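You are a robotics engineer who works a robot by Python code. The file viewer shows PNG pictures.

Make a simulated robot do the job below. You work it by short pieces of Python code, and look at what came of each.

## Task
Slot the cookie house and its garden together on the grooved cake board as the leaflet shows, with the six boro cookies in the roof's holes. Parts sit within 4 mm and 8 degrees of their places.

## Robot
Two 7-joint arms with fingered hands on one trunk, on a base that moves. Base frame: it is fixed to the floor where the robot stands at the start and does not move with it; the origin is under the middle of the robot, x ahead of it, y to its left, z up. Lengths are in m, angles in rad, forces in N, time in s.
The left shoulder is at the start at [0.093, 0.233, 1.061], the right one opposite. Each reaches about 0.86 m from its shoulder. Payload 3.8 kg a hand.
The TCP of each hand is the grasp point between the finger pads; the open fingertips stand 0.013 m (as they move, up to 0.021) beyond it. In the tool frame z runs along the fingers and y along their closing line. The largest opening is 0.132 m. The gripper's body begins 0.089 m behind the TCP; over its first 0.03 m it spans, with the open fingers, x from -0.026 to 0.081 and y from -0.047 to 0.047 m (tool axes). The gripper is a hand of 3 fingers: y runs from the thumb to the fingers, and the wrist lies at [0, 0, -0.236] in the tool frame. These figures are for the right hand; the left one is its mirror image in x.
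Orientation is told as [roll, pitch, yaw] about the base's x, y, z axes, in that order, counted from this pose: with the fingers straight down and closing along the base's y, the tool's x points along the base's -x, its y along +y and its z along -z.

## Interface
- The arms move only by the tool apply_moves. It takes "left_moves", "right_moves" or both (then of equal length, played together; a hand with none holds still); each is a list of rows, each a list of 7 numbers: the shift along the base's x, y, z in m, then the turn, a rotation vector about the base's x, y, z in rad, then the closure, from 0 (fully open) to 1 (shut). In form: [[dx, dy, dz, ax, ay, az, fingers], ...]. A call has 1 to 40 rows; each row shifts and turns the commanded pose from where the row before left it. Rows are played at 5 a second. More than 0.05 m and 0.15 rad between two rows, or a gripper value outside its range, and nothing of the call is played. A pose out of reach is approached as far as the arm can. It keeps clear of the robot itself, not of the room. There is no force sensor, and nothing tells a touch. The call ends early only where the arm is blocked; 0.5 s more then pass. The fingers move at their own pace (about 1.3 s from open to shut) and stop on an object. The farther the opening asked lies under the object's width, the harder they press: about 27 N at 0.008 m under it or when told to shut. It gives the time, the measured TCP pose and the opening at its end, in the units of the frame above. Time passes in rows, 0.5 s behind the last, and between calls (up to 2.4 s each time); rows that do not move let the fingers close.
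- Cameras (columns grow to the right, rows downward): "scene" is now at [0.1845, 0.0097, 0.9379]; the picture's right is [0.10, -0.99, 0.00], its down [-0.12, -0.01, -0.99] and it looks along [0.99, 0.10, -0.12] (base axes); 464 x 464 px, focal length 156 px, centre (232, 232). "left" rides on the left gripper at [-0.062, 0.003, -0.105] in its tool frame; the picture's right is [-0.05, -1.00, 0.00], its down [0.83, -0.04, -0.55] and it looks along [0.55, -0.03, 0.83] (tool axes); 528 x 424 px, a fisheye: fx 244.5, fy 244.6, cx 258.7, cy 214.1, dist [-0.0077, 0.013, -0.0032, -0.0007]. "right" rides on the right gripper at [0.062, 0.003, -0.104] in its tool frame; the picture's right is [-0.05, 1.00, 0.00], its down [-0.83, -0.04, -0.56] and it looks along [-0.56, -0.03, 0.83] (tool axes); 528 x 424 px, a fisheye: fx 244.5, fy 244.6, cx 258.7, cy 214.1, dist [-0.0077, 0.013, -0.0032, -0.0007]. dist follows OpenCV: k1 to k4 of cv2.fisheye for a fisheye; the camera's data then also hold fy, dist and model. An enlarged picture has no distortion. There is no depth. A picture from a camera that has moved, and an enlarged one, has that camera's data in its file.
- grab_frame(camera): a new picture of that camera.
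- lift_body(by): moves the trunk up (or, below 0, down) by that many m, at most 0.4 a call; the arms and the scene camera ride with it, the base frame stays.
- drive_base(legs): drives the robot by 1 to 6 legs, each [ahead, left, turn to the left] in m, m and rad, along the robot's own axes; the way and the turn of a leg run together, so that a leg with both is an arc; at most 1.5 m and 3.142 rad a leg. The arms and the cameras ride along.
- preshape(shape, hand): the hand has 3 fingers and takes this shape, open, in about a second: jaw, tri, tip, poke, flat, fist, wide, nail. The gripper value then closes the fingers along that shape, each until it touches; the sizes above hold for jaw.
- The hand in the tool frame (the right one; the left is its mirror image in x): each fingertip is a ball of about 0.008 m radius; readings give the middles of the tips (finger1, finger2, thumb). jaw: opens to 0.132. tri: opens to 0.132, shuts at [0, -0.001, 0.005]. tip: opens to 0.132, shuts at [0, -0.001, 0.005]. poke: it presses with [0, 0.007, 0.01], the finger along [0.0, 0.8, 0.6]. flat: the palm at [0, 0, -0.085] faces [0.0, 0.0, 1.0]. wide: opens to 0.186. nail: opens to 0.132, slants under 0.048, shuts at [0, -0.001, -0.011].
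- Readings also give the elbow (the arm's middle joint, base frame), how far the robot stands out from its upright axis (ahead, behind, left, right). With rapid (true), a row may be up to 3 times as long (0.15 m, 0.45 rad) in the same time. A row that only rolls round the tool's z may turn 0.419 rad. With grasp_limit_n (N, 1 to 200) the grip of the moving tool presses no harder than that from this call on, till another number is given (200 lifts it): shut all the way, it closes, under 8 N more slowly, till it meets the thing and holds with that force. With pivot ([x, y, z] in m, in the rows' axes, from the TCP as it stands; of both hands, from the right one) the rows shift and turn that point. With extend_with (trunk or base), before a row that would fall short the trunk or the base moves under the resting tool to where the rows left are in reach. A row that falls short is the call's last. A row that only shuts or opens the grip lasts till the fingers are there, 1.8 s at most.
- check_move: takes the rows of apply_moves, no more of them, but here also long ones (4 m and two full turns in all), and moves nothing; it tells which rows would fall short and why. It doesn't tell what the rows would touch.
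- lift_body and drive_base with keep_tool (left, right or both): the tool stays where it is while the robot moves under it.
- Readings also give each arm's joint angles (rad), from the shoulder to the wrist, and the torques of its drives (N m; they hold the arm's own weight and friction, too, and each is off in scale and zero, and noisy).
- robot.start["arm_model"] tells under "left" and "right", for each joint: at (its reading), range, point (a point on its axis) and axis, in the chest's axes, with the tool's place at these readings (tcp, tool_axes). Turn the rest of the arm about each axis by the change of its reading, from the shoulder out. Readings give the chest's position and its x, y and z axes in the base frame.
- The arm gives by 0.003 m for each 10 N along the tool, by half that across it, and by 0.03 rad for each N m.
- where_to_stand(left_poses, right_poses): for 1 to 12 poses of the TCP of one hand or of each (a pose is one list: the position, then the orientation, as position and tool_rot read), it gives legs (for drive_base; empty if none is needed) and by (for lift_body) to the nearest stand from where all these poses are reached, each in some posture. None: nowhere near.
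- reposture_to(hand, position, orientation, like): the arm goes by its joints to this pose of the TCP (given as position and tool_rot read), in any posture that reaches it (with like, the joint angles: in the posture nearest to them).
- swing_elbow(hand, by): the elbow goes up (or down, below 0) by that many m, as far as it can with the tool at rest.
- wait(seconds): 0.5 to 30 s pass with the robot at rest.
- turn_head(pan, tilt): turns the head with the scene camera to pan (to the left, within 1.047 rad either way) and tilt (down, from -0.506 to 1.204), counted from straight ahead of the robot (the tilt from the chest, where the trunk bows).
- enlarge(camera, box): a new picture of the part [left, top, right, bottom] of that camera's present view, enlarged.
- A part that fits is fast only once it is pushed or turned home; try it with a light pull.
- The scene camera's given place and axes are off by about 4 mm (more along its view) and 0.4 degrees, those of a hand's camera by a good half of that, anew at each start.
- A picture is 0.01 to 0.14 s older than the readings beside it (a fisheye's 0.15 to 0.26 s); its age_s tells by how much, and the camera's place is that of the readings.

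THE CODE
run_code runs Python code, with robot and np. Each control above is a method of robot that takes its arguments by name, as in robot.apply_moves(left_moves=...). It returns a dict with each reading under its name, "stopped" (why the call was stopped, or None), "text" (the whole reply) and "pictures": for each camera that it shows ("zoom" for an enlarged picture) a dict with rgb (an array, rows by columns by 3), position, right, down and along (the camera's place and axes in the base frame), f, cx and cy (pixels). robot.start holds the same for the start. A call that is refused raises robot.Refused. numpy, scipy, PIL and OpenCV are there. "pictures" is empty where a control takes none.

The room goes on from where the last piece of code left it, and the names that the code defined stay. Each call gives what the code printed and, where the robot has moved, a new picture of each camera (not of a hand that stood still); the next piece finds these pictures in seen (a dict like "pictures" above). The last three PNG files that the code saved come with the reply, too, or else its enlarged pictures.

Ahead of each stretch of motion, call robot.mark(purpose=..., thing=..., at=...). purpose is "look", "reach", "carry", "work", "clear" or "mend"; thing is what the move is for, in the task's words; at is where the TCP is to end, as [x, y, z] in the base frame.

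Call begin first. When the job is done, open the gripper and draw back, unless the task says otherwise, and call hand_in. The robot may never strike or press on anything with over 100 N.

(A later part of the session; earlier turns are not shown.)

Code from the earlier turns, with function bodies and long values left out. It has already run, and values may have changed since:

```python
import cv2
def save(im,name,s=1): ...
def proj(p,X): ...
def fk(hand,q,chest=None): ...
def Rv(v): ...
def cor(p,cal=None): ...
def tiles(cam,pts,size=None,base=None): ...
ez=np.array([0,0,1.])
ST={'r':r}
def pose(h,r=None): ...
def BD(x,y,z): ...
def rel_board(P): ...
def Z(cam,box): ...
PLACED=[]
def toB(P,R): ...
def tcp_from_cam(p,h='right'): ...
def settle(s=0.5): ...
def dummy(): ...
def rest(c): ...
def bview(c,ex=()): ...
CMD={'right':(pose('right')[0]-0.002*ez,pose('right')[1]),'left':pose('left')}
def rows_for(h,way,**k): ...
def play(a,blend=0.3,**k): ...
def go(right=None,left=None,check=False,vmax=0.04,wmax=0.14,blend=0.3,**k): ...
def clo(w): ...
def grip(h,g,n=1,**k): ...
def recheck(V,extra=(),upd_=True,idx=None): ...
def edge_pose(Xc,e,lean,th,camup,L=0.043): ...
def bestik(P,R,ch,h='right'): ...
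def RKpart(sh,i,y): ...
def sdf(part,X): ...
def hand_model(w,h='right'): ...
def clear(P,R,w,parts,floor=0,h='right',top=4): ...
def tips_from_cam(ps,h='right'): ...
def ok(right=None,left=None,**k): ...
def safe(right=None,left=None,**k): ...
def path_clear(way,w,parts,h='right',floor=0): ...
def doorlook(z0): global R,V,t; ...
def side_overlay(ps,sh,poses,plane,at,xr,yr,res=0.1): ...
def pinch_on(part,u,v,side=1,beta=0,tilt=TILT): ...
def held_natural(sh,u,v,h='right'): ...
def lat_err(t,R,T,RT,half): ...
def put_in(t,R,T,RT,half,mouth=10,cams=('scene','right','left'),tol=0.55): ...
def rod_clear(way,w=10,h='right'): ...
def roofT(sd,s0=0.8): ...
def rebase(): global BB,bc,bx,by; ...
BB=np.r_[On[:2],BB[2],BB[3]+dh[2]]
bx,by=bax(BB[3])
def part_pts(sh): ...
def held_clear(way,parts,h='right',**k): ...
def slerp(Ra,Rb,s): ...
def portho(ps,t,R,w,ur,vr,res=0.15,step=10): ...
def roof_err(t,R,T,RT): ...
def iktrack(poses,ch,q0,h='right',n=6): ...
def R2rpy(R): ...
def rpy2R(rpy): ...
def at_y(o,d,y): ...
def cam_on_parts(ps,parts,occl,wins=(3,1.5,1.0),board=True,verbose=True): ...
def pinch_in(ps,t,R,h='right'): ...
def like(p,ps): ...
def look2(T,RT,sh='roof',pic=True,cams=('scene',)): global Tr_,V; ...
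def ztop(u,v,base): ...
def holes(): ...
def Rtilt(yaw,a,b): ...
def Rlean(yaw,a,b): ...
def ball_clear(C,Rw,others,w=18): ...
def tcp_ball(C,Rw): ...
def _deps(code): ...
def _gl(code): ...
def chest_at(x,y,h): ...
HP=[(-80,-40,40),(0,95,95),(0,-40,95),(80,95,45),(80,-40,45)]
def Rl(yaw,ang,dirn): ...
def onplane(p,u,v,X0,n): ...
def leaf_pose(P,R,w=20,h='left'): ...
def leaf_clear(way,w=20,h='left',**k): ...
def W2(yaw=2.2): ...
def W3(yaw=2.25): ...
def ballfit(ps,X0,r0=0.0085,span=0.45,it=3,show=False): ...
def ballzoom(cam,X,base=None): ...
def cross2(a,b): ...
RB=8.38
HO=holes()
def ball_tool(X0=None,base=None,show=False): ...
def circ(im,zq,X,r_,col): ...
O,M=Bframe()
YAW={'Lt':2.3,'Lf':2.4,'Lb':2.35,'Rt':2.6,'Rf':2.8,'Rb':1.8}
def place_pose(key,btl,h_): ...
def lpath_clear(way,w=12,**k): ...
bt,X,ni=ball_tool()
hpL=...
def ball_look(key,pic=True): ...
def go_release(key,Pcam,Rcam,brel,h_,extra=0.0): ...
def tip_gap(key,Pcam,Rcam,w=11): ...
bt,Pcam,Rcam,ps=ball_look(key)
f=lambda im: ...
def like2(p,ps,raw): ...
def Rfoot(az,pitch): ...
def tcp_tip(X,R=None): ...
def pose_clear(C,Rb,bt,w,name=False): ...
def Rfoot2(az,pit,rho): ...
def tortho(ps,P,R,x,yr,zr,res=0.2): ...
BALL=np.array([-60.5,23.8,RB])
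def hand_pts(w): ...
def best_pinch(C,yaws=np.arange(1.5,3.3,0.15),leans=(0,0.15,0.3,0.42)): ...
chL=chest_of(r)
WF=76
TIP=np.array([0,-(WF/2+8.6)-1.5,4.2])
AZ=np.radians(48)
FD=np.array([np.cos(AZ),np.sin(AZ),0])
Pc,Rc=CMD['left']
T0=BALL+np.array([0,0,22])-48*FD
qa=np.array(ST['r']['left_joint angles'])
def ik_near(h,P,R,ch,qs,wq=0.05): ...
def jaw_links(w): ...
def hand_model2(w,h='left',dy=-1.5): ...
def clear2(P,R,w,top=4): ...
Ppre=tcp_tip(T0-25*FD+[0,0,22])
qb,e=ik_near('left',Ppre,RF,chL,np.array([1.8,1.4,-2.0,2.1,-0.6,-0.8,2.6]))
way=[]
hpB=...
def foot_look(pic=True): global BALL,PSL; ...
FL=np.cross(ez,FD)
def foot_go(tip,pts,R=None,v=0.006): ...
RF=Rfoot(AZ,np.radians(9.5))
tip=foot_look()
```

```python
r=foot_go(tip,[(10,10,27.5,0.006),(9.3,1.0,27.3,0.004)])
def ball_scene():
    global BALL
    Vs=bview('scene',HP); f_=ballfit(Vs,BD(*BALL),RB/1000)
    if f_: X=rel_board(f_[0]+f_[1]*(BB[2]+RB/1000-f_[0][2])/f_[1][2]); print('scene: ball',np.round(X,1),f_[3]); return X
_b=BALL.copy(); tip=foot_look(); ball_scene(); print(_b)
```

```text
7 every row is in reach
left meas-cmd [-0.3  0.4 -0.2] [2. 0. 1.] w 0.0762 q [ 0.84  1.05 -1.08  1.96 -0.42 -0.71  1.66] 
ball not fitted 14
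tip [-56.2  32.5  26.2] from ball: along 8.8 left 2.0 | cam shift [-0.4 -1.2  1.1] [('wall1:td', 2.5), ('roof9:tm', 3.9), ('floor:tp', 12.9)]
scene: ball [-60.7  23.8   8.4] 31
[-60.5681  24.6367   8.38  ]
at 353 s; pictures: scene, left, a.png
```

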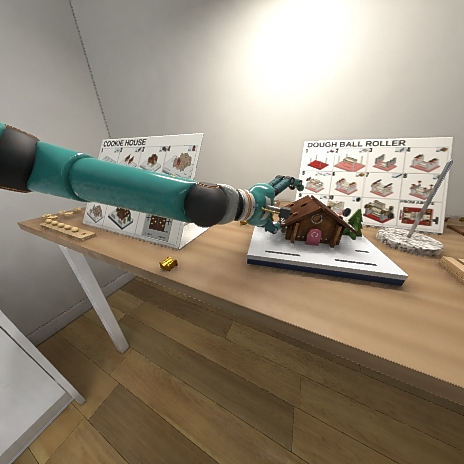

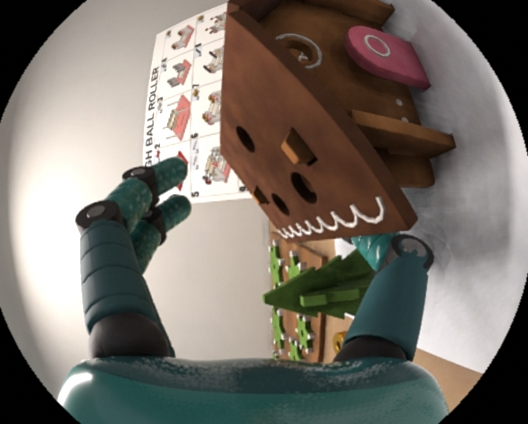

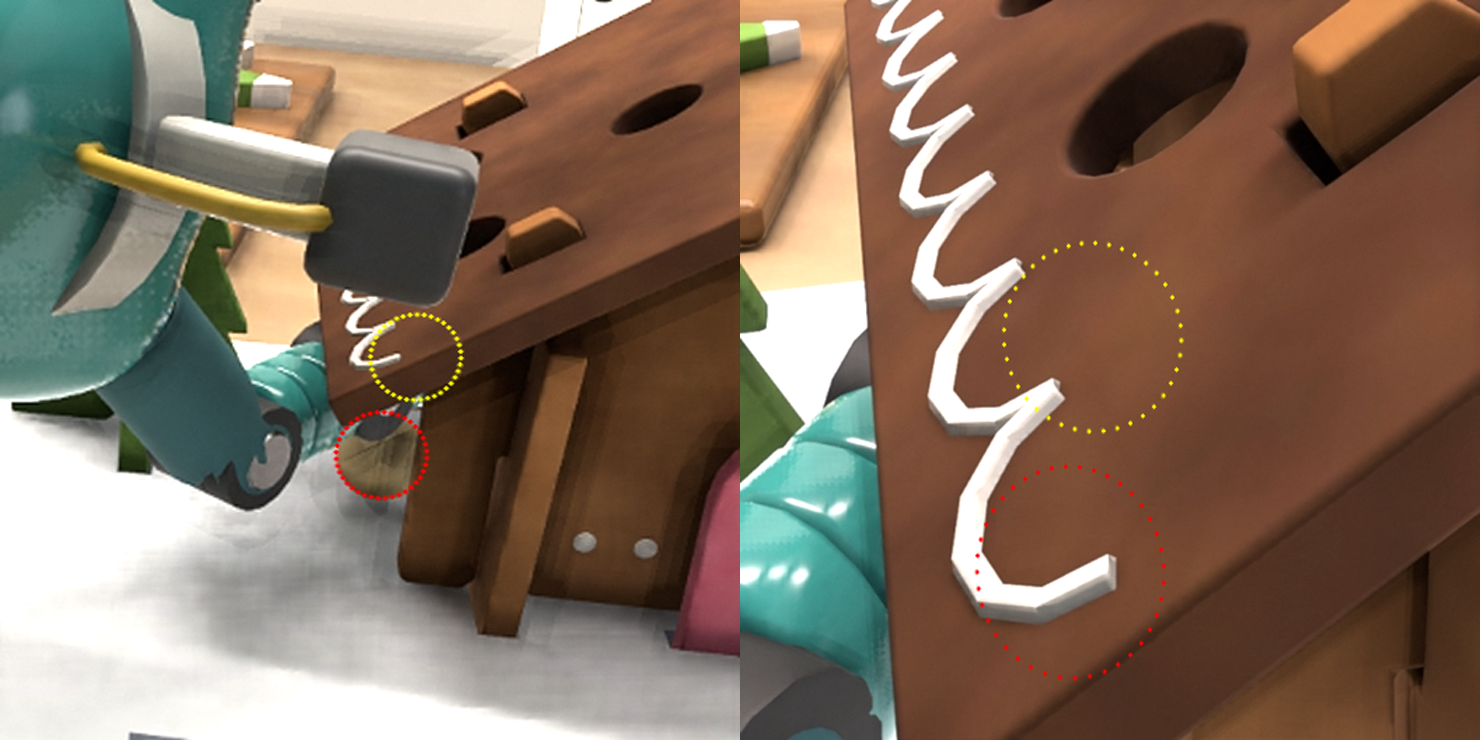

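```python
BALL=np.array([-60.6,24.2,RB]); tip=tip+[0,0,0.4]
r=foot_go(tip,[(8.5,0.3,25.4,0.003),(-4,0.3,25.4,0.003)])
B0=BALL.copy(); BALL=B0-5*FD; X=ball_scene()
if X is not None: BALL=X
tip=foot_look()
```

```text
6 every row is in reach
left meas-cmd [-0.2  1.  -0.4] [2. 0. 1.] w 0.0745 q [ 0.81  1.07 -1.07  2.01 -0.44 -0.73  1.66] 
scene: ball [-64.2  19.2   8.4] 37
ball not fitted None
tip [-63.5  21.7  25.3] from ball: along 2.3 left 1.2 | cam shift [-0.9 -0.1 -0. ] [('roof9:td', 4.7), ('wall1:td', 9.7), ('floor:tp', 12.0)]
at 355 s; pictures: scene, left, a.png
```

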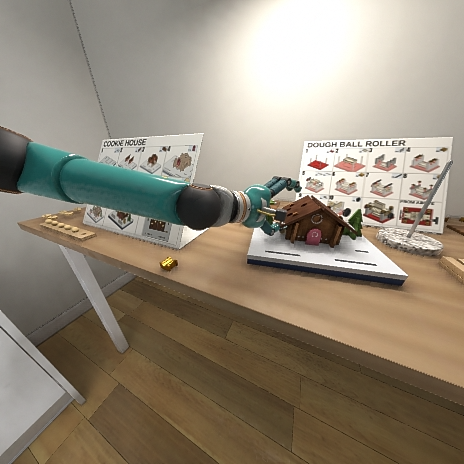

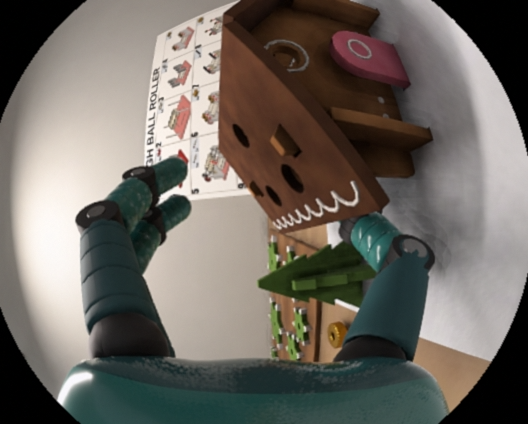

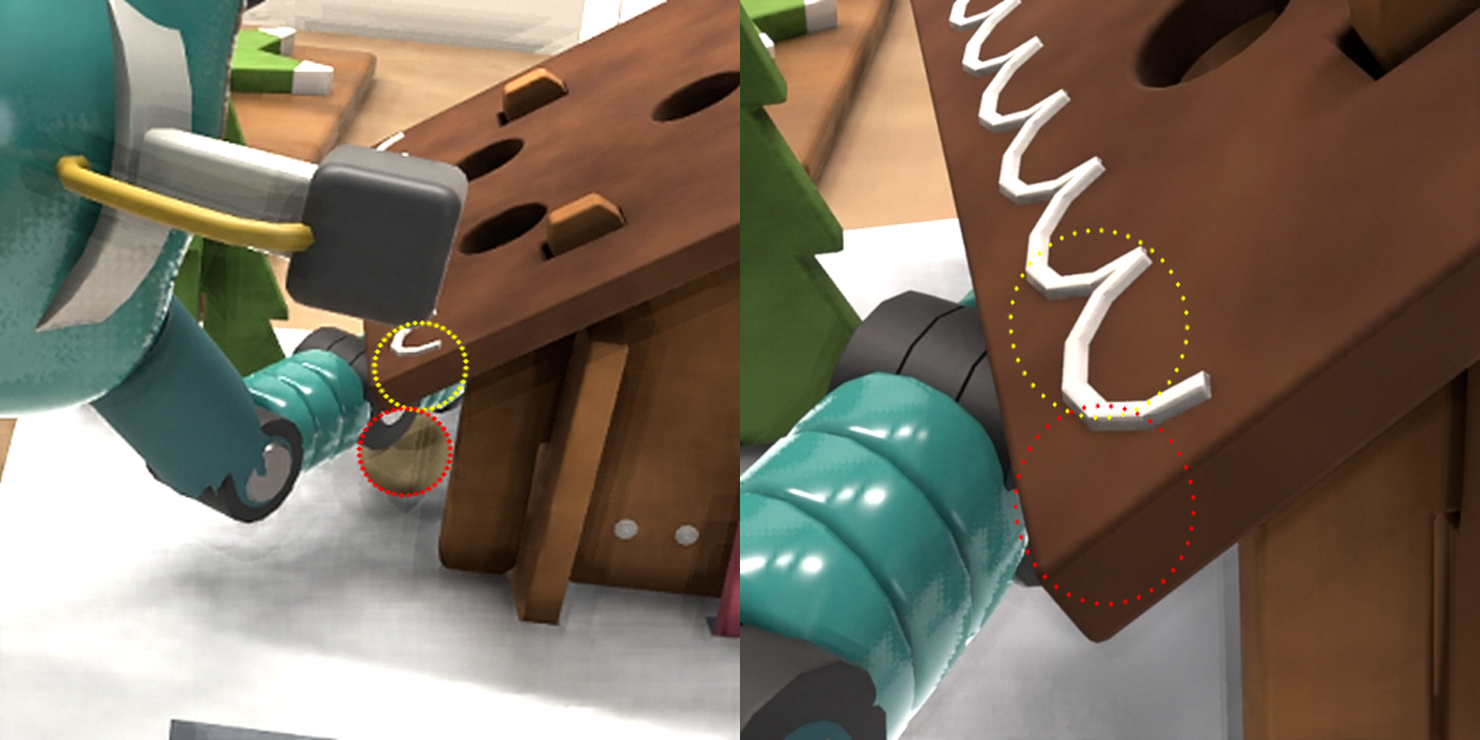

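```python
B1=BALL.copy()
r=foot_go(tip,[(-8.5,0.8,25.3,0.004),(-8.5,0.8,27.9,0.003)])
BALL=B1-5.4*FD; X=ball_scene()
if X is not None: BALL=X
tip=foot_look(); print(r['left_width'])
```

```text
4 every row is in reach
left meas-cmd [-1.9  0.6 -0.6] [0. 1. 1.] w 0.0765 q [ 0.79  1.09 -1.07  2.05 -0.44 -0.75  1.66] 
scene: ball [-67.9  13.8   8.4] 44
ball [-67.7  12.9   8.4] 19 by size [-66.1  20.9   2.4]
tip [-70.2  11.9  28.1] from ball: along -2.4 left 1.2 | cam shift [-1.9 -1.1 -0.6] [('roof9:td', 2.6), ('gable3:td', 11.6), ('floor:tp', 14.9)]
0.0767
at 357 s; pictures: scene, left, a.png
```

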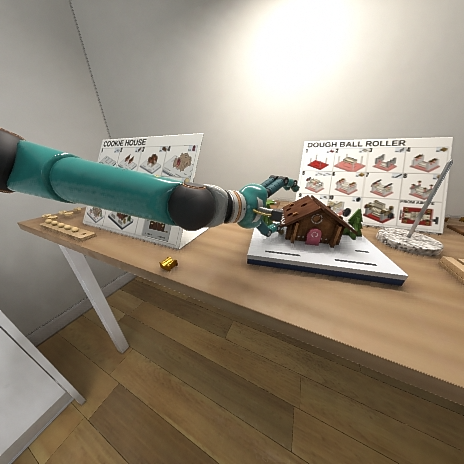

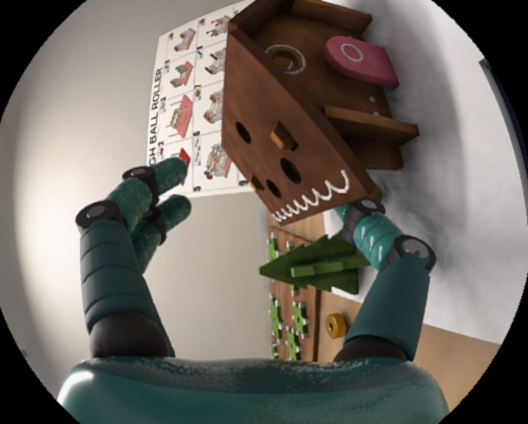

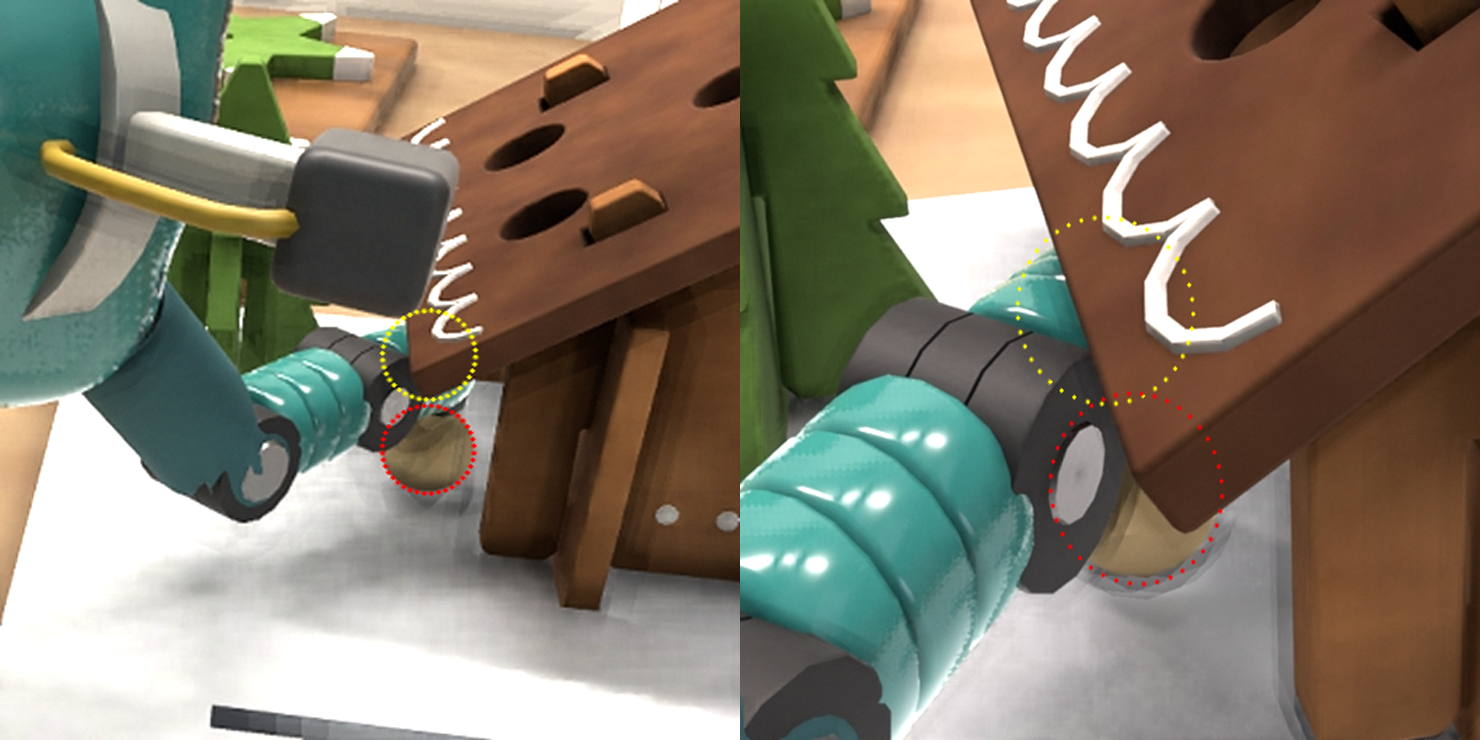

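```python
BALL=np.array([-67.9,13.6,RB]); B1=BALL.copy(); tip=tip-[0,0,0.3]
r=foot_go(tip,[(18,1.2,27.8,0.008),(17.5,1.2,25.1,0.003),(-22,-2.2,25.2,0.006),(-22,-2.2,28.0,0.003)])
BALL=B1-19.5*FD-1.7*FL; X=ball_scene()
if X is not None: BALL=X
tip=foot_look(); print(r['left_width'])
```

```text
12 every row is in reach
left meas-cmd [0.1 1.4 0.2] [0. 1. 1.] w 0.076 q [ 0.76  1.12 -1.07  2.11 -0.46 -0.78  1.68] 
scene: ball [-78.3   0.2   8.4] 46
ball [-78.    0.5   8.4] 36 by size [-78.    0.5   8.4]
tip [-80.5  -2.4  28.4] from ball: along -3.8 left -0.1 | cam shift [ 1.  -1.4  2.2] [('roof9:td', 4.3), ('gable3:td', 12.8), ('floor:tp', 15.3)]
0.077
at 360 s; pictures: scene, left, a.png
```

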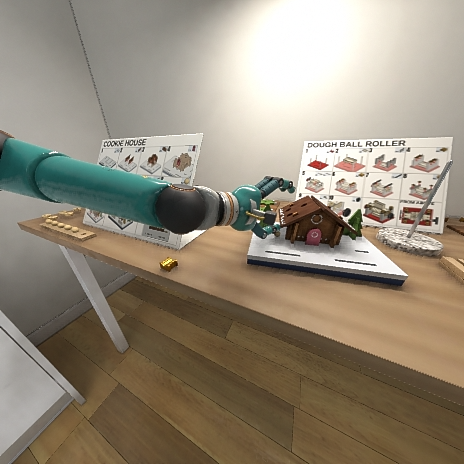

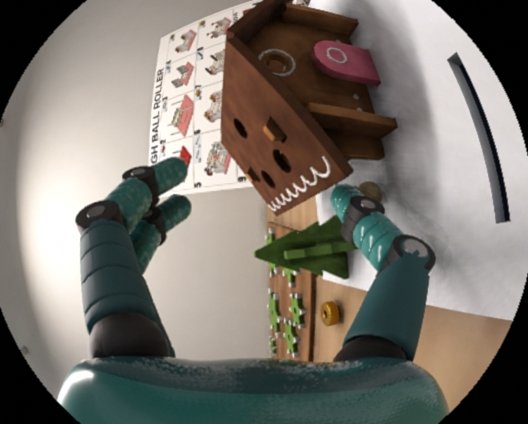

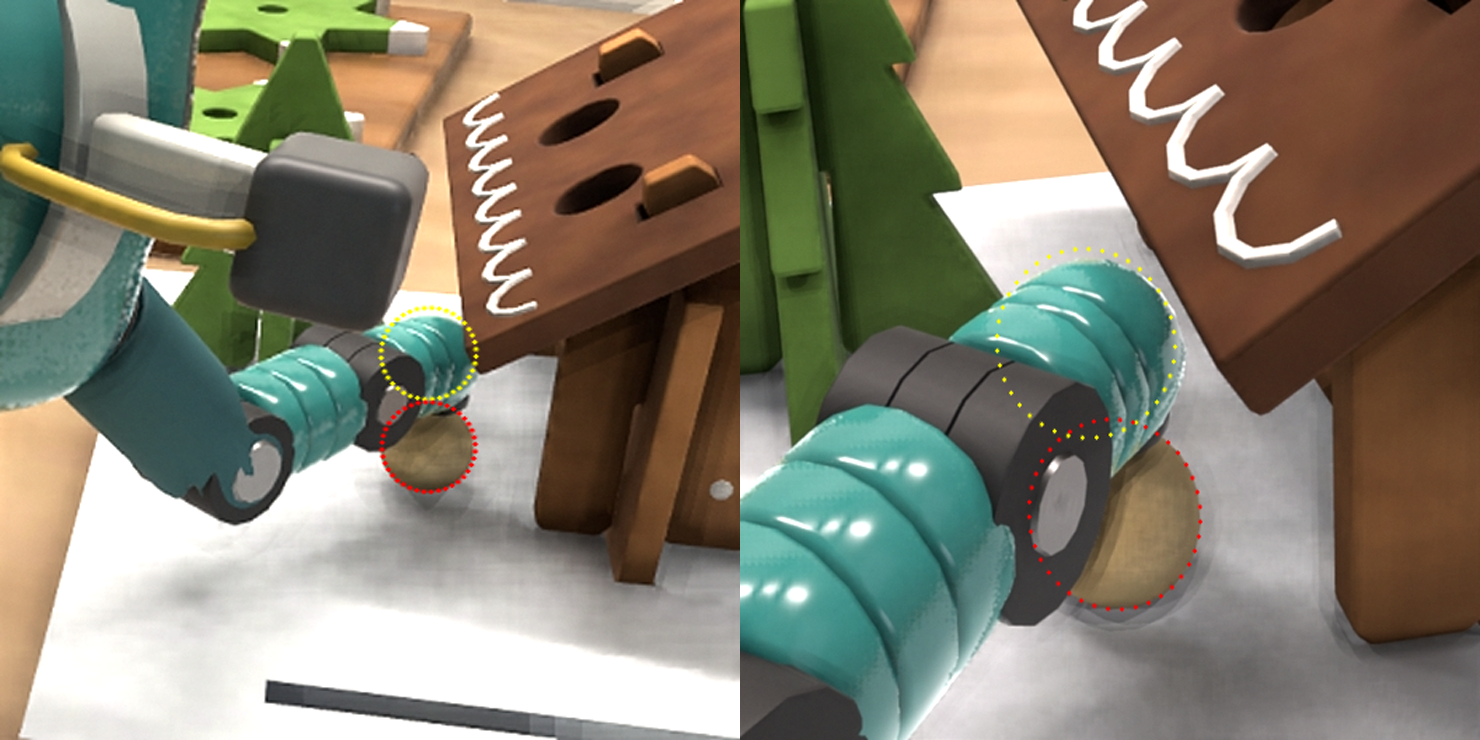

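```python
BALL=np.array([-78.1,0.4,RB]); B1=BALL.copy(); tip=tip-[0,0,0.8]
r=foot_go(tip,[(25,1.3,27.9,0.009),(24.5,1.3,25.1,0.003),(-28,-2.6,25.2,0.007),(-28,-2.6,29.0,0.003)])
BALL=B1-25*FD-1.9*FL; X=ball_scene()
if X is not None: BALL=X
tip=foot_look(); print(r['left_width']); print(best_pinch(BALL))
```

```text
15 every row is in reach
left meas-cmd [-1.   0.7 -0.6] [0. 1. 1.] w 0.077 q [ 0.7   1.17 -1.05  2.19 -0.49 -0.8   1.67] 
scene: ball [-93.7 -19.1   8.4] 50
ball [-93.4 -18.9   8.4] 34 by size [-93.6 -20.4   9.4]
tip [-95.6 -23.1  29.8] from ball: along -4.6 left -1.1 | cam shift [ 0.8 -1.1  1.4] [('roof9:td', 14.8), ('floor:tp', 16.5), ('gable3:td', 28.8)]
0.0766
(11.6, 2.1, 0.15, 270)
at 364 s; pictures: scene, left, a.png
```

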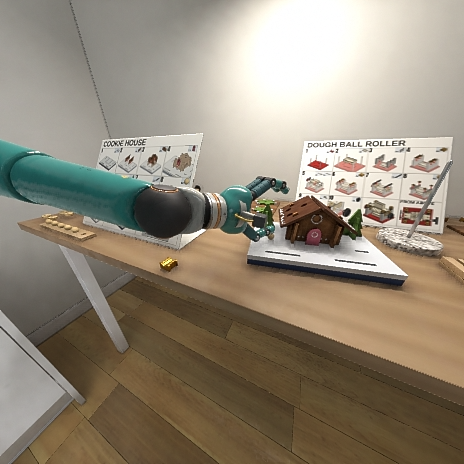

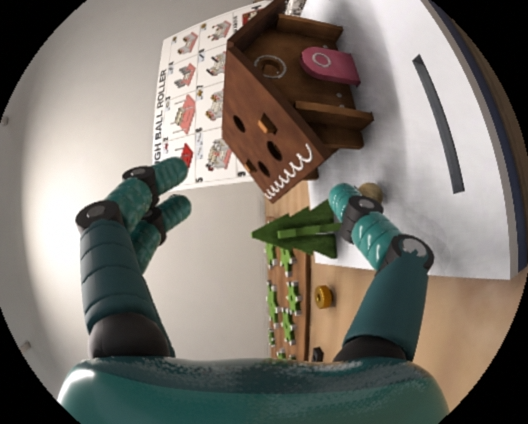

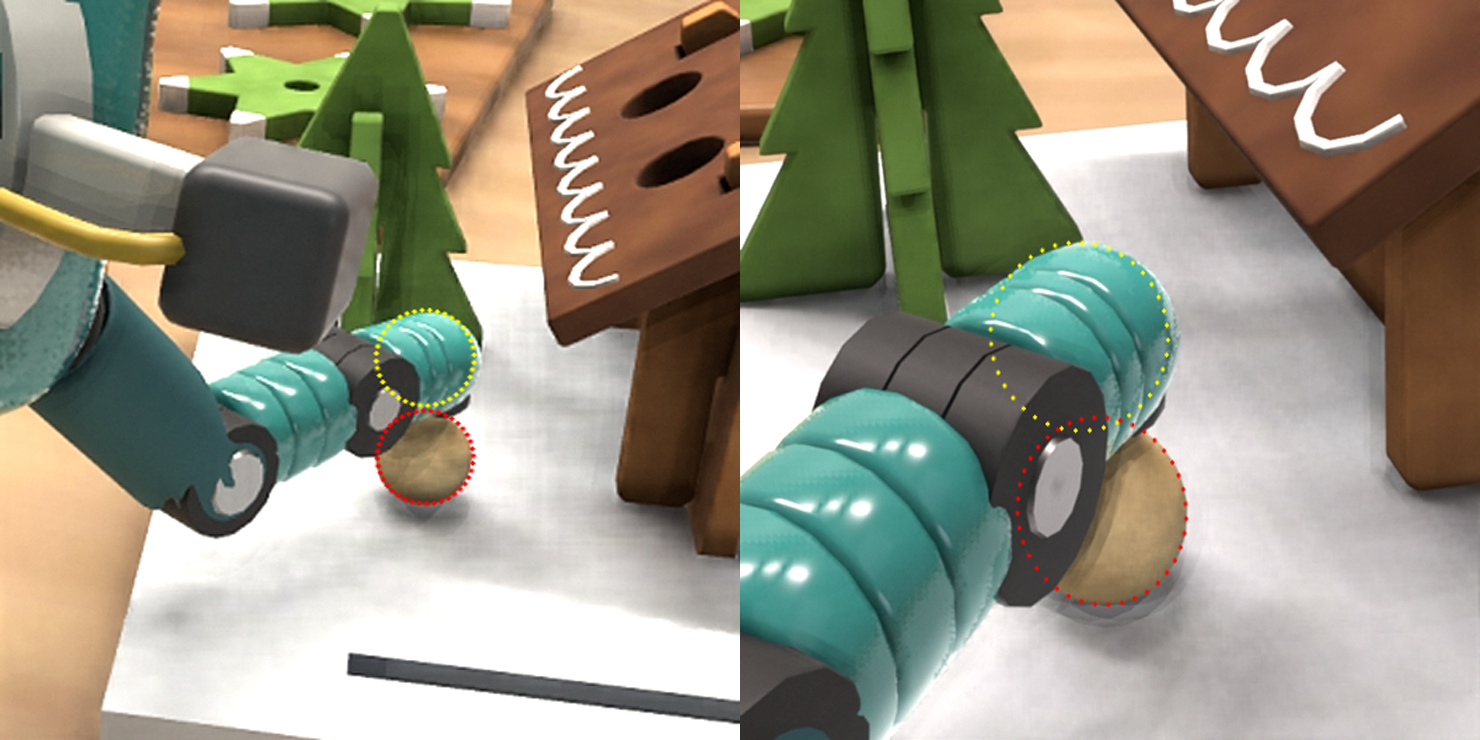

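```python
BALL=np.array([-93.5,-19.0,RB]); BT=np.array([0,1.0,10.0])
RPK=Rl(2.1,0.10,np.radians(270)+BB[3]-np.pi/2); Ppk=BD(*BALL)-RPK@BT/1000; Phv=Ppk-0.03*RPK[:,2]
Pc,Rc=CMD['left']; qa=np.array(ST['r']['left_joint angles'])
qb,e=ik_near('left',Phv,RPK,chL,np.array([1.5,1.2,-1.5,1.6,-1.3,1.1,1.4])); print(np.round(qb,2),e)
Pup=Pc+0.022*ez-0.012*(M@FD); way=[(Pc+0.008*ez,None,None,0.008),(Pup,None,clo(0.05),0.02)]
for s_ in np.linspace(0,1,7)[1:-1]:
    P_,R_,pts=fk('left',qa*(1-s_)+qb*s_,chL); way.append((Pup*(1-s_)+(Phv+0.03*ez-0.01*by)*s_,R_,clo(0.026),0.035))
way+=[(Phv+0.02*ez-0.006*by,RPK,None,0.03),(Phv,RPK,None,0.012)]
for w_ in way[1:]: print(clear2(w_[0],Rc if w_[1] is None else w_[1],76 if w_ is way[1] else 40 if w_ is way[2] else 26,2),leaf_pose(w_[0],Rc if w_[1] is None else w_[1],26))
print(clear2(Ppk,RPK,26)); print(ok(left=way+[(Ppk,RPK,None,0.01)]))
```

```text
[ 1.7   0.94 -1.59  1.6  -1.51  1.28  1.58] 3.810154921482043e-06
[('roof9:td', 17.7), ('floor:tp', 37.5)] (98, 'box')
[('roof9:td', 22.9), ('floor:tp', 36.8)] (59, 'box')
[('roof9:td', 25.3), ('gable3:td', 37.3)] (9, 'wrist')
[('roof9:td', 24.6), ('gable3:td', 36.4)] (-15, 'wrist')
[('roof9:td', 25.0), ('treeU7:tm', 32.3)] (4, 'wrist')
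[('roof9:td', 26.6), ('treeU7:tm', 35.1)] (88, 'cam')
[('roof9:f1d', 10.2), ('wall1:f1d', 30.5)] (136, 'cam')
[('roof9:f1d', -2.6), ('treeU7:tm', 22.6)] (130, 'cam')
[('floor:f2d', 3.3), ('treeL5:tm', 8.8), ('roof9:f1d', 9.2), ('treeU7:tp', 11.0)]
31 every row is in reach
True
at 364 s; pictures: scene
```

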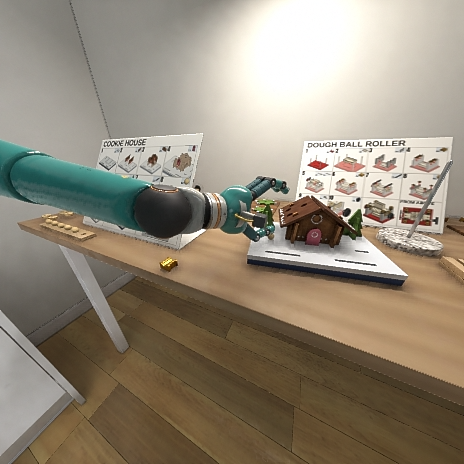

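```python
Phv=Ppk+0.028*ez-0.0095*bx-0.002*by
way=[(Pc+0.008*ez,None,None,0.008),(Pup,None,clo(0.05),0.02)]
for s_ in np.linspace(0,1,7)[1:-1]:
    P_,R_,pts=fk('left',qa*(1-s_)+qb*s_,chL); way.append((Pup*(1-s_)+(Phv+0.035*ez-0.01*by)*s_+np.sin(np.pi*s_)*np.array([-0.035,-0.062,0.012]),R_,clo(0.026),0.035))
way+=[(Phv+0.022*ez-0.004*by-0.002*bx,RPK,None,0.03),(Phv,RPK,None,0.012)]
def path2(way,w):
    P,R=CMD['left']; worst=(99,''); wl=(999,'')
    for rw in rows_for('left',way):
        P=P+np.array(rw[:3]); R=Rv(np.array(rw[3:6]))@R; w_=w if w else 132*(1-rw[6]); c_=clear2(P,R,w_,1)[0]; worst=min(worst,(c_[1],c_[0])); wl=min(wl,leaf_pose(P,R,w_))
    return worst,wl
pc=path2(way,None); print(pc,path2(way+[(Ppk+0.008*ez-0.002*bx,RPK,None,0.004)],None))
assert pc[0][0]>4 and pc[1][0]>25
robot.mark(purpose='mend',thing='boro cookie',at=list(Ppk))
safe(left=way); r=settle()
bt,X,ni=ball_tool(BD(*BALL),show=True); print(np.round(bt,2),np.round(rel_board(X),1),ni,r['left_fingertips'])
```

```text
((3.6, 'roof9:f1d'), (41, 'wrist')) ((3.4, 'roof9:f1d'), (41, 'wrist'))
Traceback (most recent call last):
  File "code217", line 13, in <module>
    assert pc[0][0]>4 and pc[1][0]>25
           ^^^^^^^^^^^^^^^^^^^^^^^^^^
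AssertionError
at 364 s; pictures: none, as the robot has not moved
```

```python
Phv=Phv-0.003*bx; way[-2]=(Phv+0.022*ez-0.004*by-0.002*bx,RPK,None,0.03); way[-1]=(Phv,RPK,None,0.012)
pc=path2(way,None); print(pc,path2(way+[(Ppk+0.012*ez-0.006*bx,RPK,None,0.004),(Ppk,RPK,None,0.004)],None))
assert pc[0][0]>5 and pc[1][0]>25
robot.mark(purpose='mend',thing='boro cookie',at=list(Ppk))
safe(left=way); r=settle()
bt,X,ni=ball_tool(BD(*BALL),show=True); print(np.round(bt,2),np.round(rel_board(X),1),ni,r['left_fingertips'])
```

```text
((6.2, 'roof9:f1d'), (41, 'wrist')) ((3.3, 'floor:f2d'), (41, 'wrist'))
28 every row is in reach
left meas-cmd [-0.6 -1.8  1.5] [-7.  3.  1.] w 0.0244 q [ 1.4   0.93 -1.16  1.62 -1.73  1.54  1.56] 
[10.16 -0.08 39.02] [-94.  -17.5   8.2] 72 [[-0.0117, 0.0203, 0.0067], [0.0115, 0.0218, 0.0067], [-0.0001, -0.0218, 0.0037]]
at 371 s; pictures: scene, left, a.png
```

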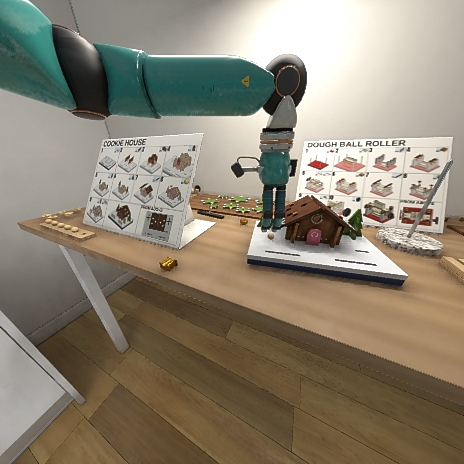

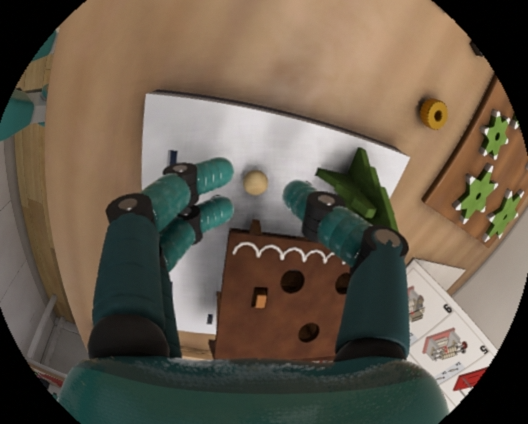

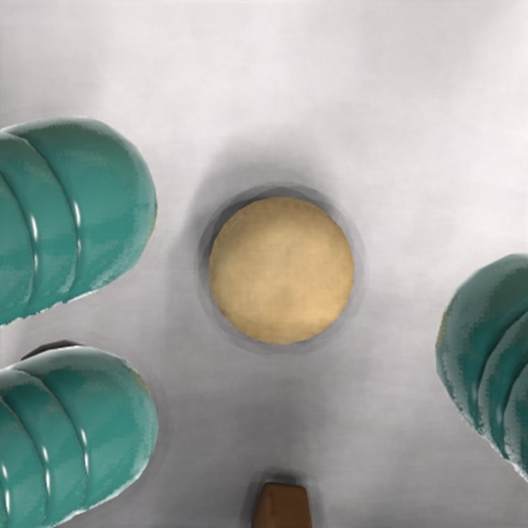

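```python
Pc,Rc=CMD['left']; Pm,Rm=pose('left'); d=Rm@(bt-BT)/1000; dh=d-d[2]*ez
way=[(Pc+0.45*dh+0.58*d[2]*ez,None,None,0.009),(Pc+d,None,None,0.005)]; print(path2(way,25))
safe(left=way,blend=0); r=settle()
bt,X,ni=ball_tool(); print(np.round(bt,2),np.round(rel_board(X),1),ni,r['left_fingertips'])
save(Z('left',[195,130,315,250]),'a.png',1.3)
```

```text
((3.2, 'floor:f2d'), (119, 'cam'))
5 every row is in reach
left meas-cmd [-0.7  0.6 -0. ] [-4.  4.  5.] w 0.0244 q [ 1.37  0.87 -1.18  1.56 -1.77  1.5   1.54] 
[0.51 2.05 9.87] [-94.5 -18.1   8.5] 72 [[-0.0117, 0.0203, 0.0067], [0.0115, 0.0218, 0.0067], [-0.0001, -0.0218, 0.0037]]
at 372 s; pictures: scene, left, a.png
```

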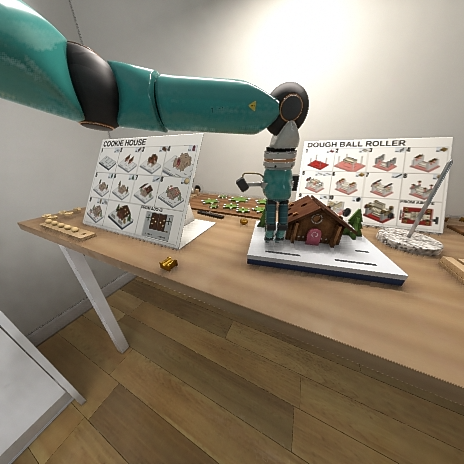

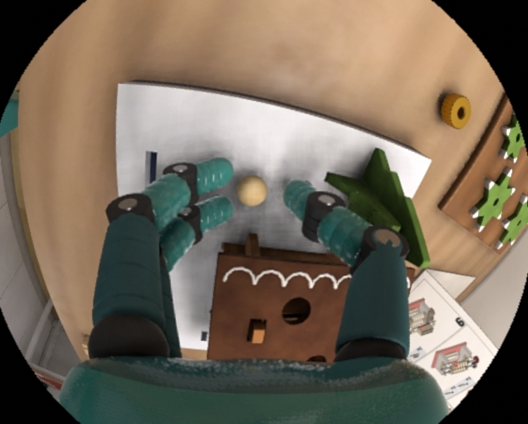

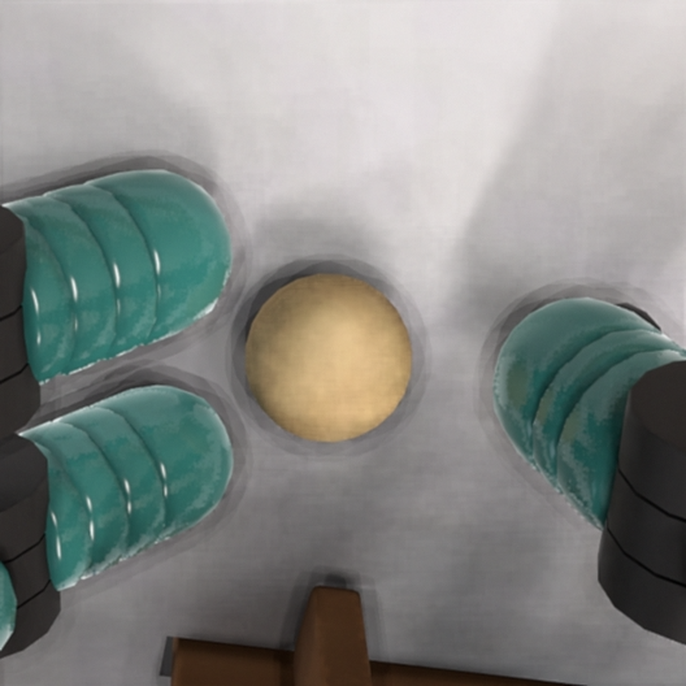

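```python
r=grip('left',1.0,grasp_limit_n=5); r=settle()
bt,X,ni=ball_tool(); print(np.round(bt,2),np.round(rel_board(X),1),ni,r['left_width'],r['left_fingertips'])
save(Z('left',[195,130,315,250]),'a.png',1.3)
```

```text
left meas-cmd [-0.5  0.6  0.2] [-6.  3.  5.] w 0.006 q [ 1.37  0.87 -1.18  1.56 -1.77  1.5   1.54] 
[-0.1   0.39 10.15] [-95.6 -16.5   8.5] 40 0.0059 [[-0.0118, 0.0094, 0.0052], [0.0128, 0.0101, 0.0053], [-0.0004, -0.0135, 0.0047]]
at 374 s; pictures: scene, left, a.png
```

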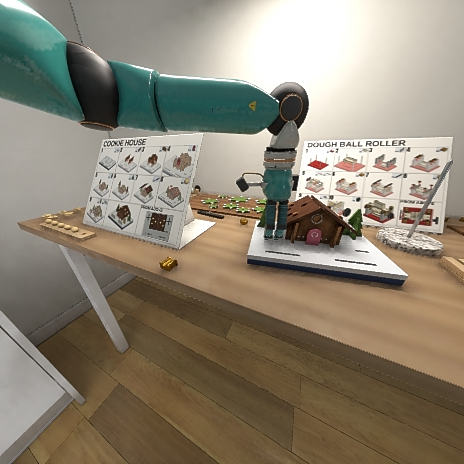

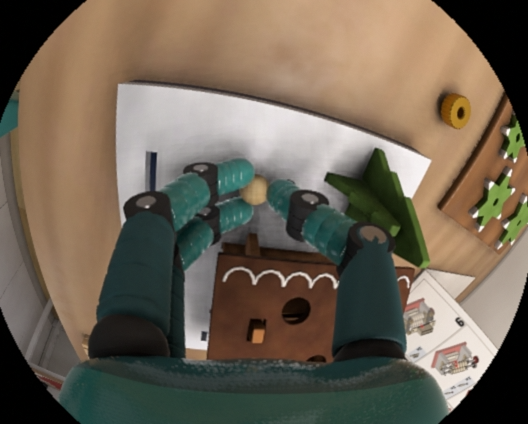

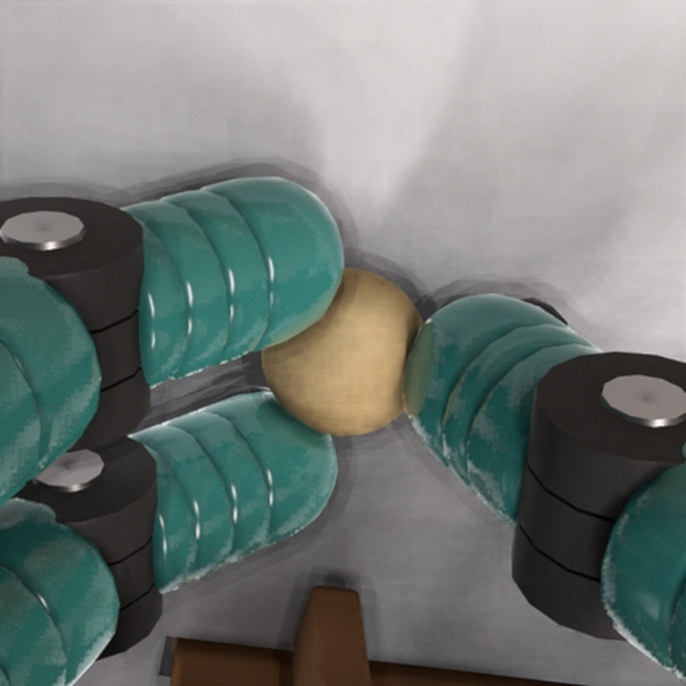

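```python
Pc,Rc=CMD['left']; robot.mark(purpose='carry',thing='boro cookie',at=list(BD(*HO['Lt'][0])))
safe(left=[(Pc+0.008*ez-0.005*bx,None,None,0.004)],blend=0); r=settle(1.0)
bt,X,ni=ball_tool(); print(np.round(bt,2),np.round(rel_board(X),1),ni,r['left_width'],r['left_fingertips'])
save(Z('left',[195,130,315,250]),'a.png',1.3)
```

```text
3 every row is in reach
left meas-cmd [0.5 0.3 0.5] [-6.  3.  5.] w 0.0059 q [ 1.38  0.89 -1.18  1.57 -1.76  1.51  1.53] 
[ 0.01  0.39 10.35] [-100.1  -15.    16. ] 41 0.0059 [[-0.0118, 0.0094, 0.0052], [0.0128, 0.0101, 0.0053], [-0.0004, -0.0135, 0.0047]]
at 376 s; pictures: scene, left, a.png
```

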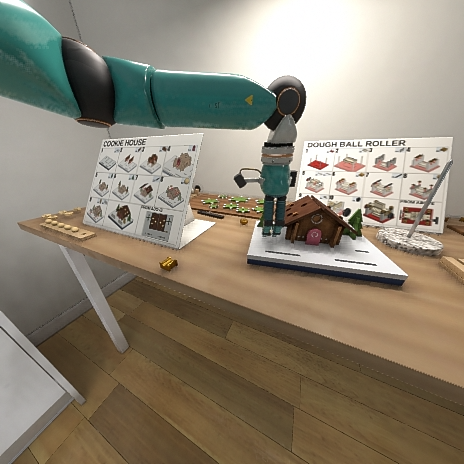

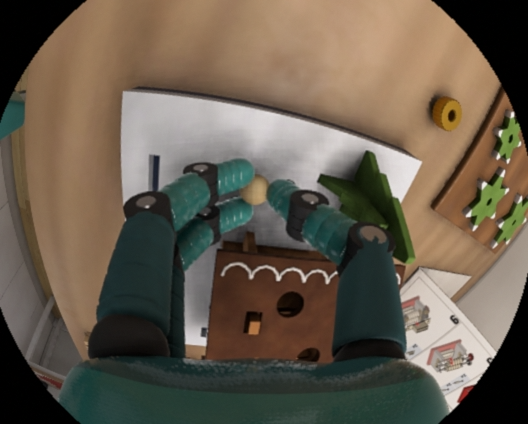

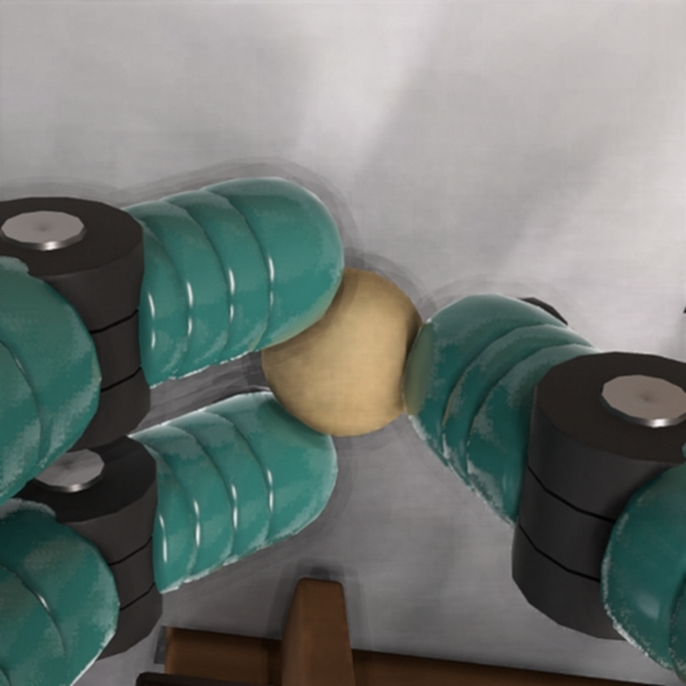

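```python
def frame(key):
    C,n=HO[key]; u=np.array([0,1.,0]); v=np.cross(n,u); v*=np.sign(v[2]); return C,n,v,u
def target(key,btl,up=0.0):
    C,n,v,u=frame(key); h_=max(15.2-btl[2]-2.0,0.5); return C+(h_+up)*n+0.8*v
def pose_for(key,btl,up=0.0):
    C,n,v,u=frame(key); Rw=Rlean(YAW[key],np.arctan2(n[0],n[2]),0); return BD(*target(key,btl,up))-Rw@btl/1000,Rw
def ball_err(key):
    global BTL
    b=rest('left'); bt,X,ni=ball_tool(tcp_from_cam(b,'left')[0]+tcp_from_cam(b,'left')[1]@BTL/1000,base=b)
    if bt is not None and ni>=22 and np.linalg.norm(bt-BTL)<2.5: BTL=0.5*(BTL+bt)
    else: print('ball fit odd',bt,ni)
    ps=cam_on_parts(tiles('left',hpL,base=b),PLACED,[],verbose=False); Pc_,Rc_=tcp_from_cam(ps[0],'left')
    e=rel_board(Pc_+Rc_@BTL/1000)-target(key,BTL); C,n,v,u=frame(key); tilt=np.degrees(np.arccos(-(M.T@Rc_[:,2])@n))
    print('in hand',np.round(BTL,1),ni,'w',ST['r']['left_width'],'| err along y, up slope, normal',np.round([e@u,e@v,e@n],1),'tilt',round(tilt,1))
    return e,ps
BTL=bt.copy(); key='Lt'; Pc,Rc=CMD['left']; Ph,Rr=pose_for(key,BTL,9); nW=M@HO[key][1]
way=[(Pc+0.022*ez-0.007*bx,None,None,0.012),(Pc+0.055*ez-0.004*bx,None,None,0.022),(BD(-72,2,100),slerp(Rc,Rr,0.6),None,0.03),(Ph+0.016*nW,Rr,None,0.025),(Ph,Rr,None,0.01)]
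print(path2(way,6)); assert path2(way,6)[0][0]>5
safe(left=way); r=settle(); e,ps=ball_err(key); dummy()
```

```text
((2.3, 'roof9:f1d'), (95, 'wrist'))
Traceback (most recent call last):
  File "code222", line 19, in <module>
    print(path2(way,6)); assert path2(way,6)[0][0]>5
                                ^^^^^^^^^^^^^^^^^^^^
AssertionError
at 376 s; pictures: none, as the robot has not moved
```

```python
way=[(Pc+0.024*ez-0.012*bx,None,None,0.012),(Pc+0.06*ez-0.010*bx,None,None,0.022),(BD(-76,2,104),slerp(Rc,Rr,0.6),None,0.03),(Ph+0.016*nW,Rr,None,0.025),(Ph,Rr,None,0.01)]
P_,R_=CMD['left']
for rw in rows_for('left',way): P_=P_+np.array(rw[:3]); R_=Rv(np.array(rw[3:6]))@R_; print(np.round(rel_board(P_)),clear2(P_,R_,6,2))
pc=path2(way,6); assert pc[0][0]>5
safe(left=way); r=settle(); e,ps=ball_err(key); dummy()
```

```text
[-105.  -16.   34.] [('roof9:f1d', 2.8), ('treeU7:tp', 15.0)]
[-109.  -16.   42.] [('roof9:f1d', 7.3), ('treeU7:tp', 19.2)]
[-113.  -16.   50.] [('roof9:f1d', 13.0), ('treeU7:tm', 23.7)]
[-112.  -16.   68.] [('roof9:f1d', 19.3), ('treeU7:tm', 30.6)]
[-111.  -16.   86.] [('roof9:f1d', 32.8), ('treeU7:td', 39.0)]
[-99. -10.  92.] [('gable3:f1d', 32.6), ('roof9:f1d', 32.8)]
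[-88.  -4.  98.] [('gable3:f1d', 29.4), ('roof9:f1d', 32.9)]
[-76.   2. 104.] [('gable3:f1d', 29.7), ('roof9:f1d', 33.2)]
[-60.  16. 109.] [('roof9:f1d', 30.2), ('gable3:f2d', 30.3)]
[-44.  30. 113.] [('roof9:f2d', 27.3), ('gable3:f2d', 33.3)]
[-40.  30. 106.] [('roof9:f2d', 19.3), ('gable3:f2d', 27.6)]
[-36.  30.  99.] [('roof9:f2d', 11.3), ('roof10:f1d', 21.1)]
Traceback (most recent call last):
  File "code223", line 5, in <module>
    pc=path2(way,6); assert pc[0][0]>5
                            ^^^^^^^^^^
AssertionError
at 376 s; pictures: none, as the robot has not moved
```

```python
print(clear2(Pc,Rc,6,2))
way=[(Pc+0.002*ez-0.007*bx,None,None,0.008),(Pc+0.024*ez-0.013*bx,None,None,0.014)]+way[1:]
pc=path2(way,6); print(pc); assert pc[0][0]>4
safe(left=way); r=settle(); e,ps=ball_err(key); dummy()
```

```text
[('roof9:f1m', 1.3), ('floor:f2d', 12.1)]
((6.3, 'roof9:f1m'), (95, 'wrist'))
12 every row is in reach
left meas-cmd [-0.5  1.4 -0.7] [-0.  0. -2.] w 0.0059 q [ 1.28  0.92 -0.89  1.39 -1.48  1.23  1.41] 
in hand [-0.1  0.4 10.3] 31 w 0.0059 | err along y, up slope, normal [-3.5  0.2  9.5] tilt 0.5
at 380 s; pictures: scene, left, a.png
```

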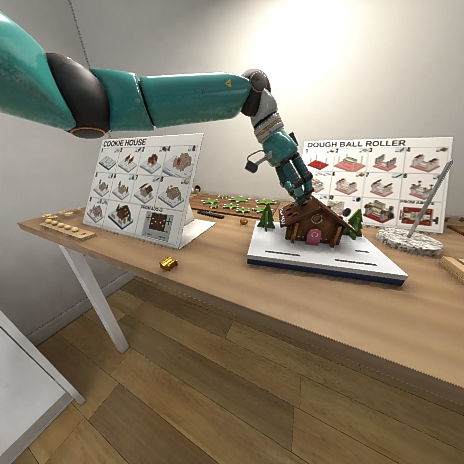

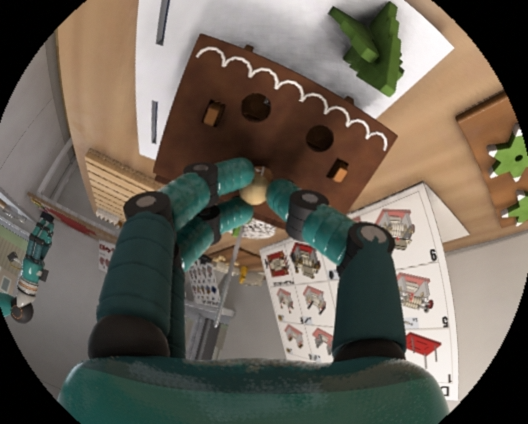

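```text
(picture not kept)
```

```python
def lower(key,e,up=0.0):
    C,n,v,u=frame(key); Pc,Rc=CMD['left']; en=e@n; lat=e-en*n; way=[]
    if en-up>4: way.append((Pc-M@(lat+(en-up-3.5)*n)/1000,None,None,0.004))
    way.append((Pc-M@(e-up*n)/1000,None,None,0.003)); go(left=way,blend=0); settle()
lower(key,e,0.5); e,ps=ball_err(key)
save(Z('left',[195,130,315,250]),'a.png',1.3)
```

```text
left meas-cmd [-1.4  0.6 -0.8] [-0.  0. -2.] w 0.0059 q [ 1.28  0.9  -0.9   1.36 -1.48  1.22  1.4 ] 
in hand [-0.1  0.5 10.2] 29 w 0.0059 | err along y, up slope, normal [-0.4 -0.   0.8] tilt 0.5
at 381 s; pictures: scene, left, a.png
```

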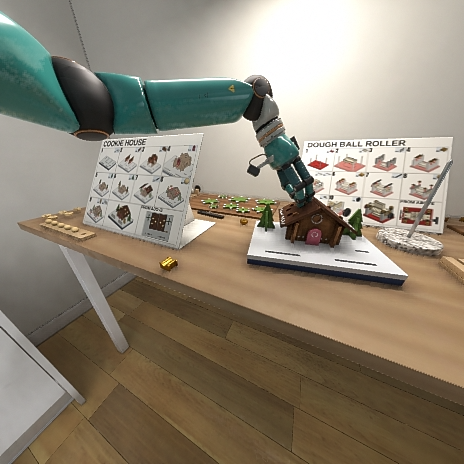

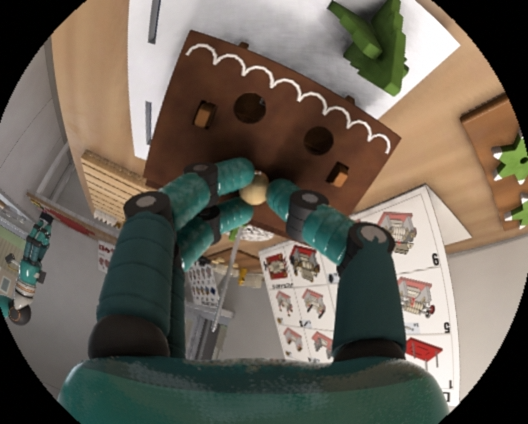

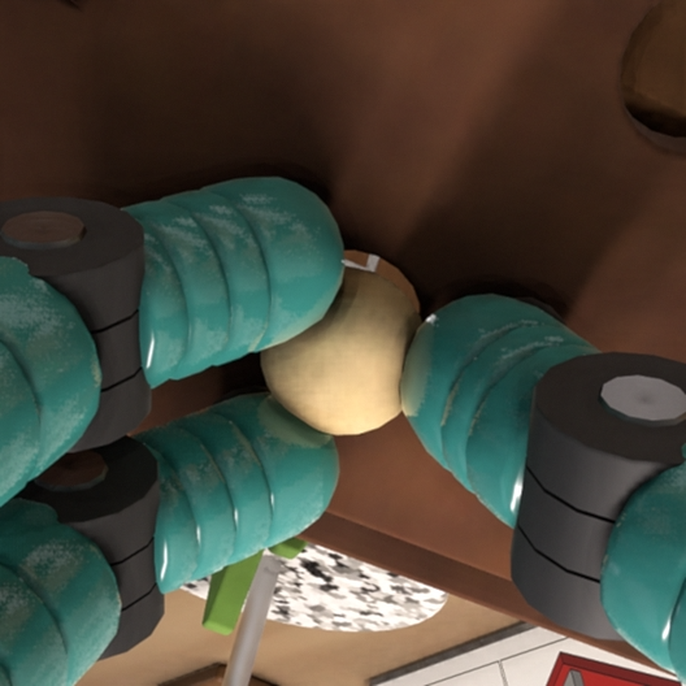

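```python
def let_go(key,e):
    C,n,v,u=frame(key); Pc,Rc=CMD['left']
    robot.mark(purpose='clear',thing='boro cookie',at=list(Pc+0.03*(M@n)))
    rows=[[*map(float,-M@e/1000),0,0,0,1.0],[0,0,0,0,0,0,1.0],[0,0,0,0,0,0,float(clo(0.014))]]
    play({'left_moves':rows},0.0); r=settle(); print(r['left_width'],r['left_fingertips'])
    b=rest('left'); ps=cam_on_parts(tiles('left',hpL,base=b),PLACED,[],verbose=False); f_=ballfit(ps,BD(*C),RB/1000)
    if f_: d=rel_board(f_[0]+f_[1]*RB/1000/np.sin(f_[2]))-C; print('cookie - seat (y, up slope, normal)',np.round([d@u,d@v,d@n],1),f_[3])
    save(Z('left',[195,130,315,250]),'a.png',1.3)
let_go(key,e)
```

```text
left meas-cmd [-1.3  1.   0.6] [ 1. -1. -1.] w 0.0164 q [ 1.28  0.9  -0.9   1.36 -1.48  1.22  1.4 ] 
0.0138 [[-0.0114, 0.0119, 0.0043], [0.012, 0.0128, 0.0037], [-0.0005, -0.0126, 0.0026]]
cookie - seat (y, up slope, normal) [-0.4  0.7  1.8] 33
at 383 s; pictures: scene, left, a.png
```

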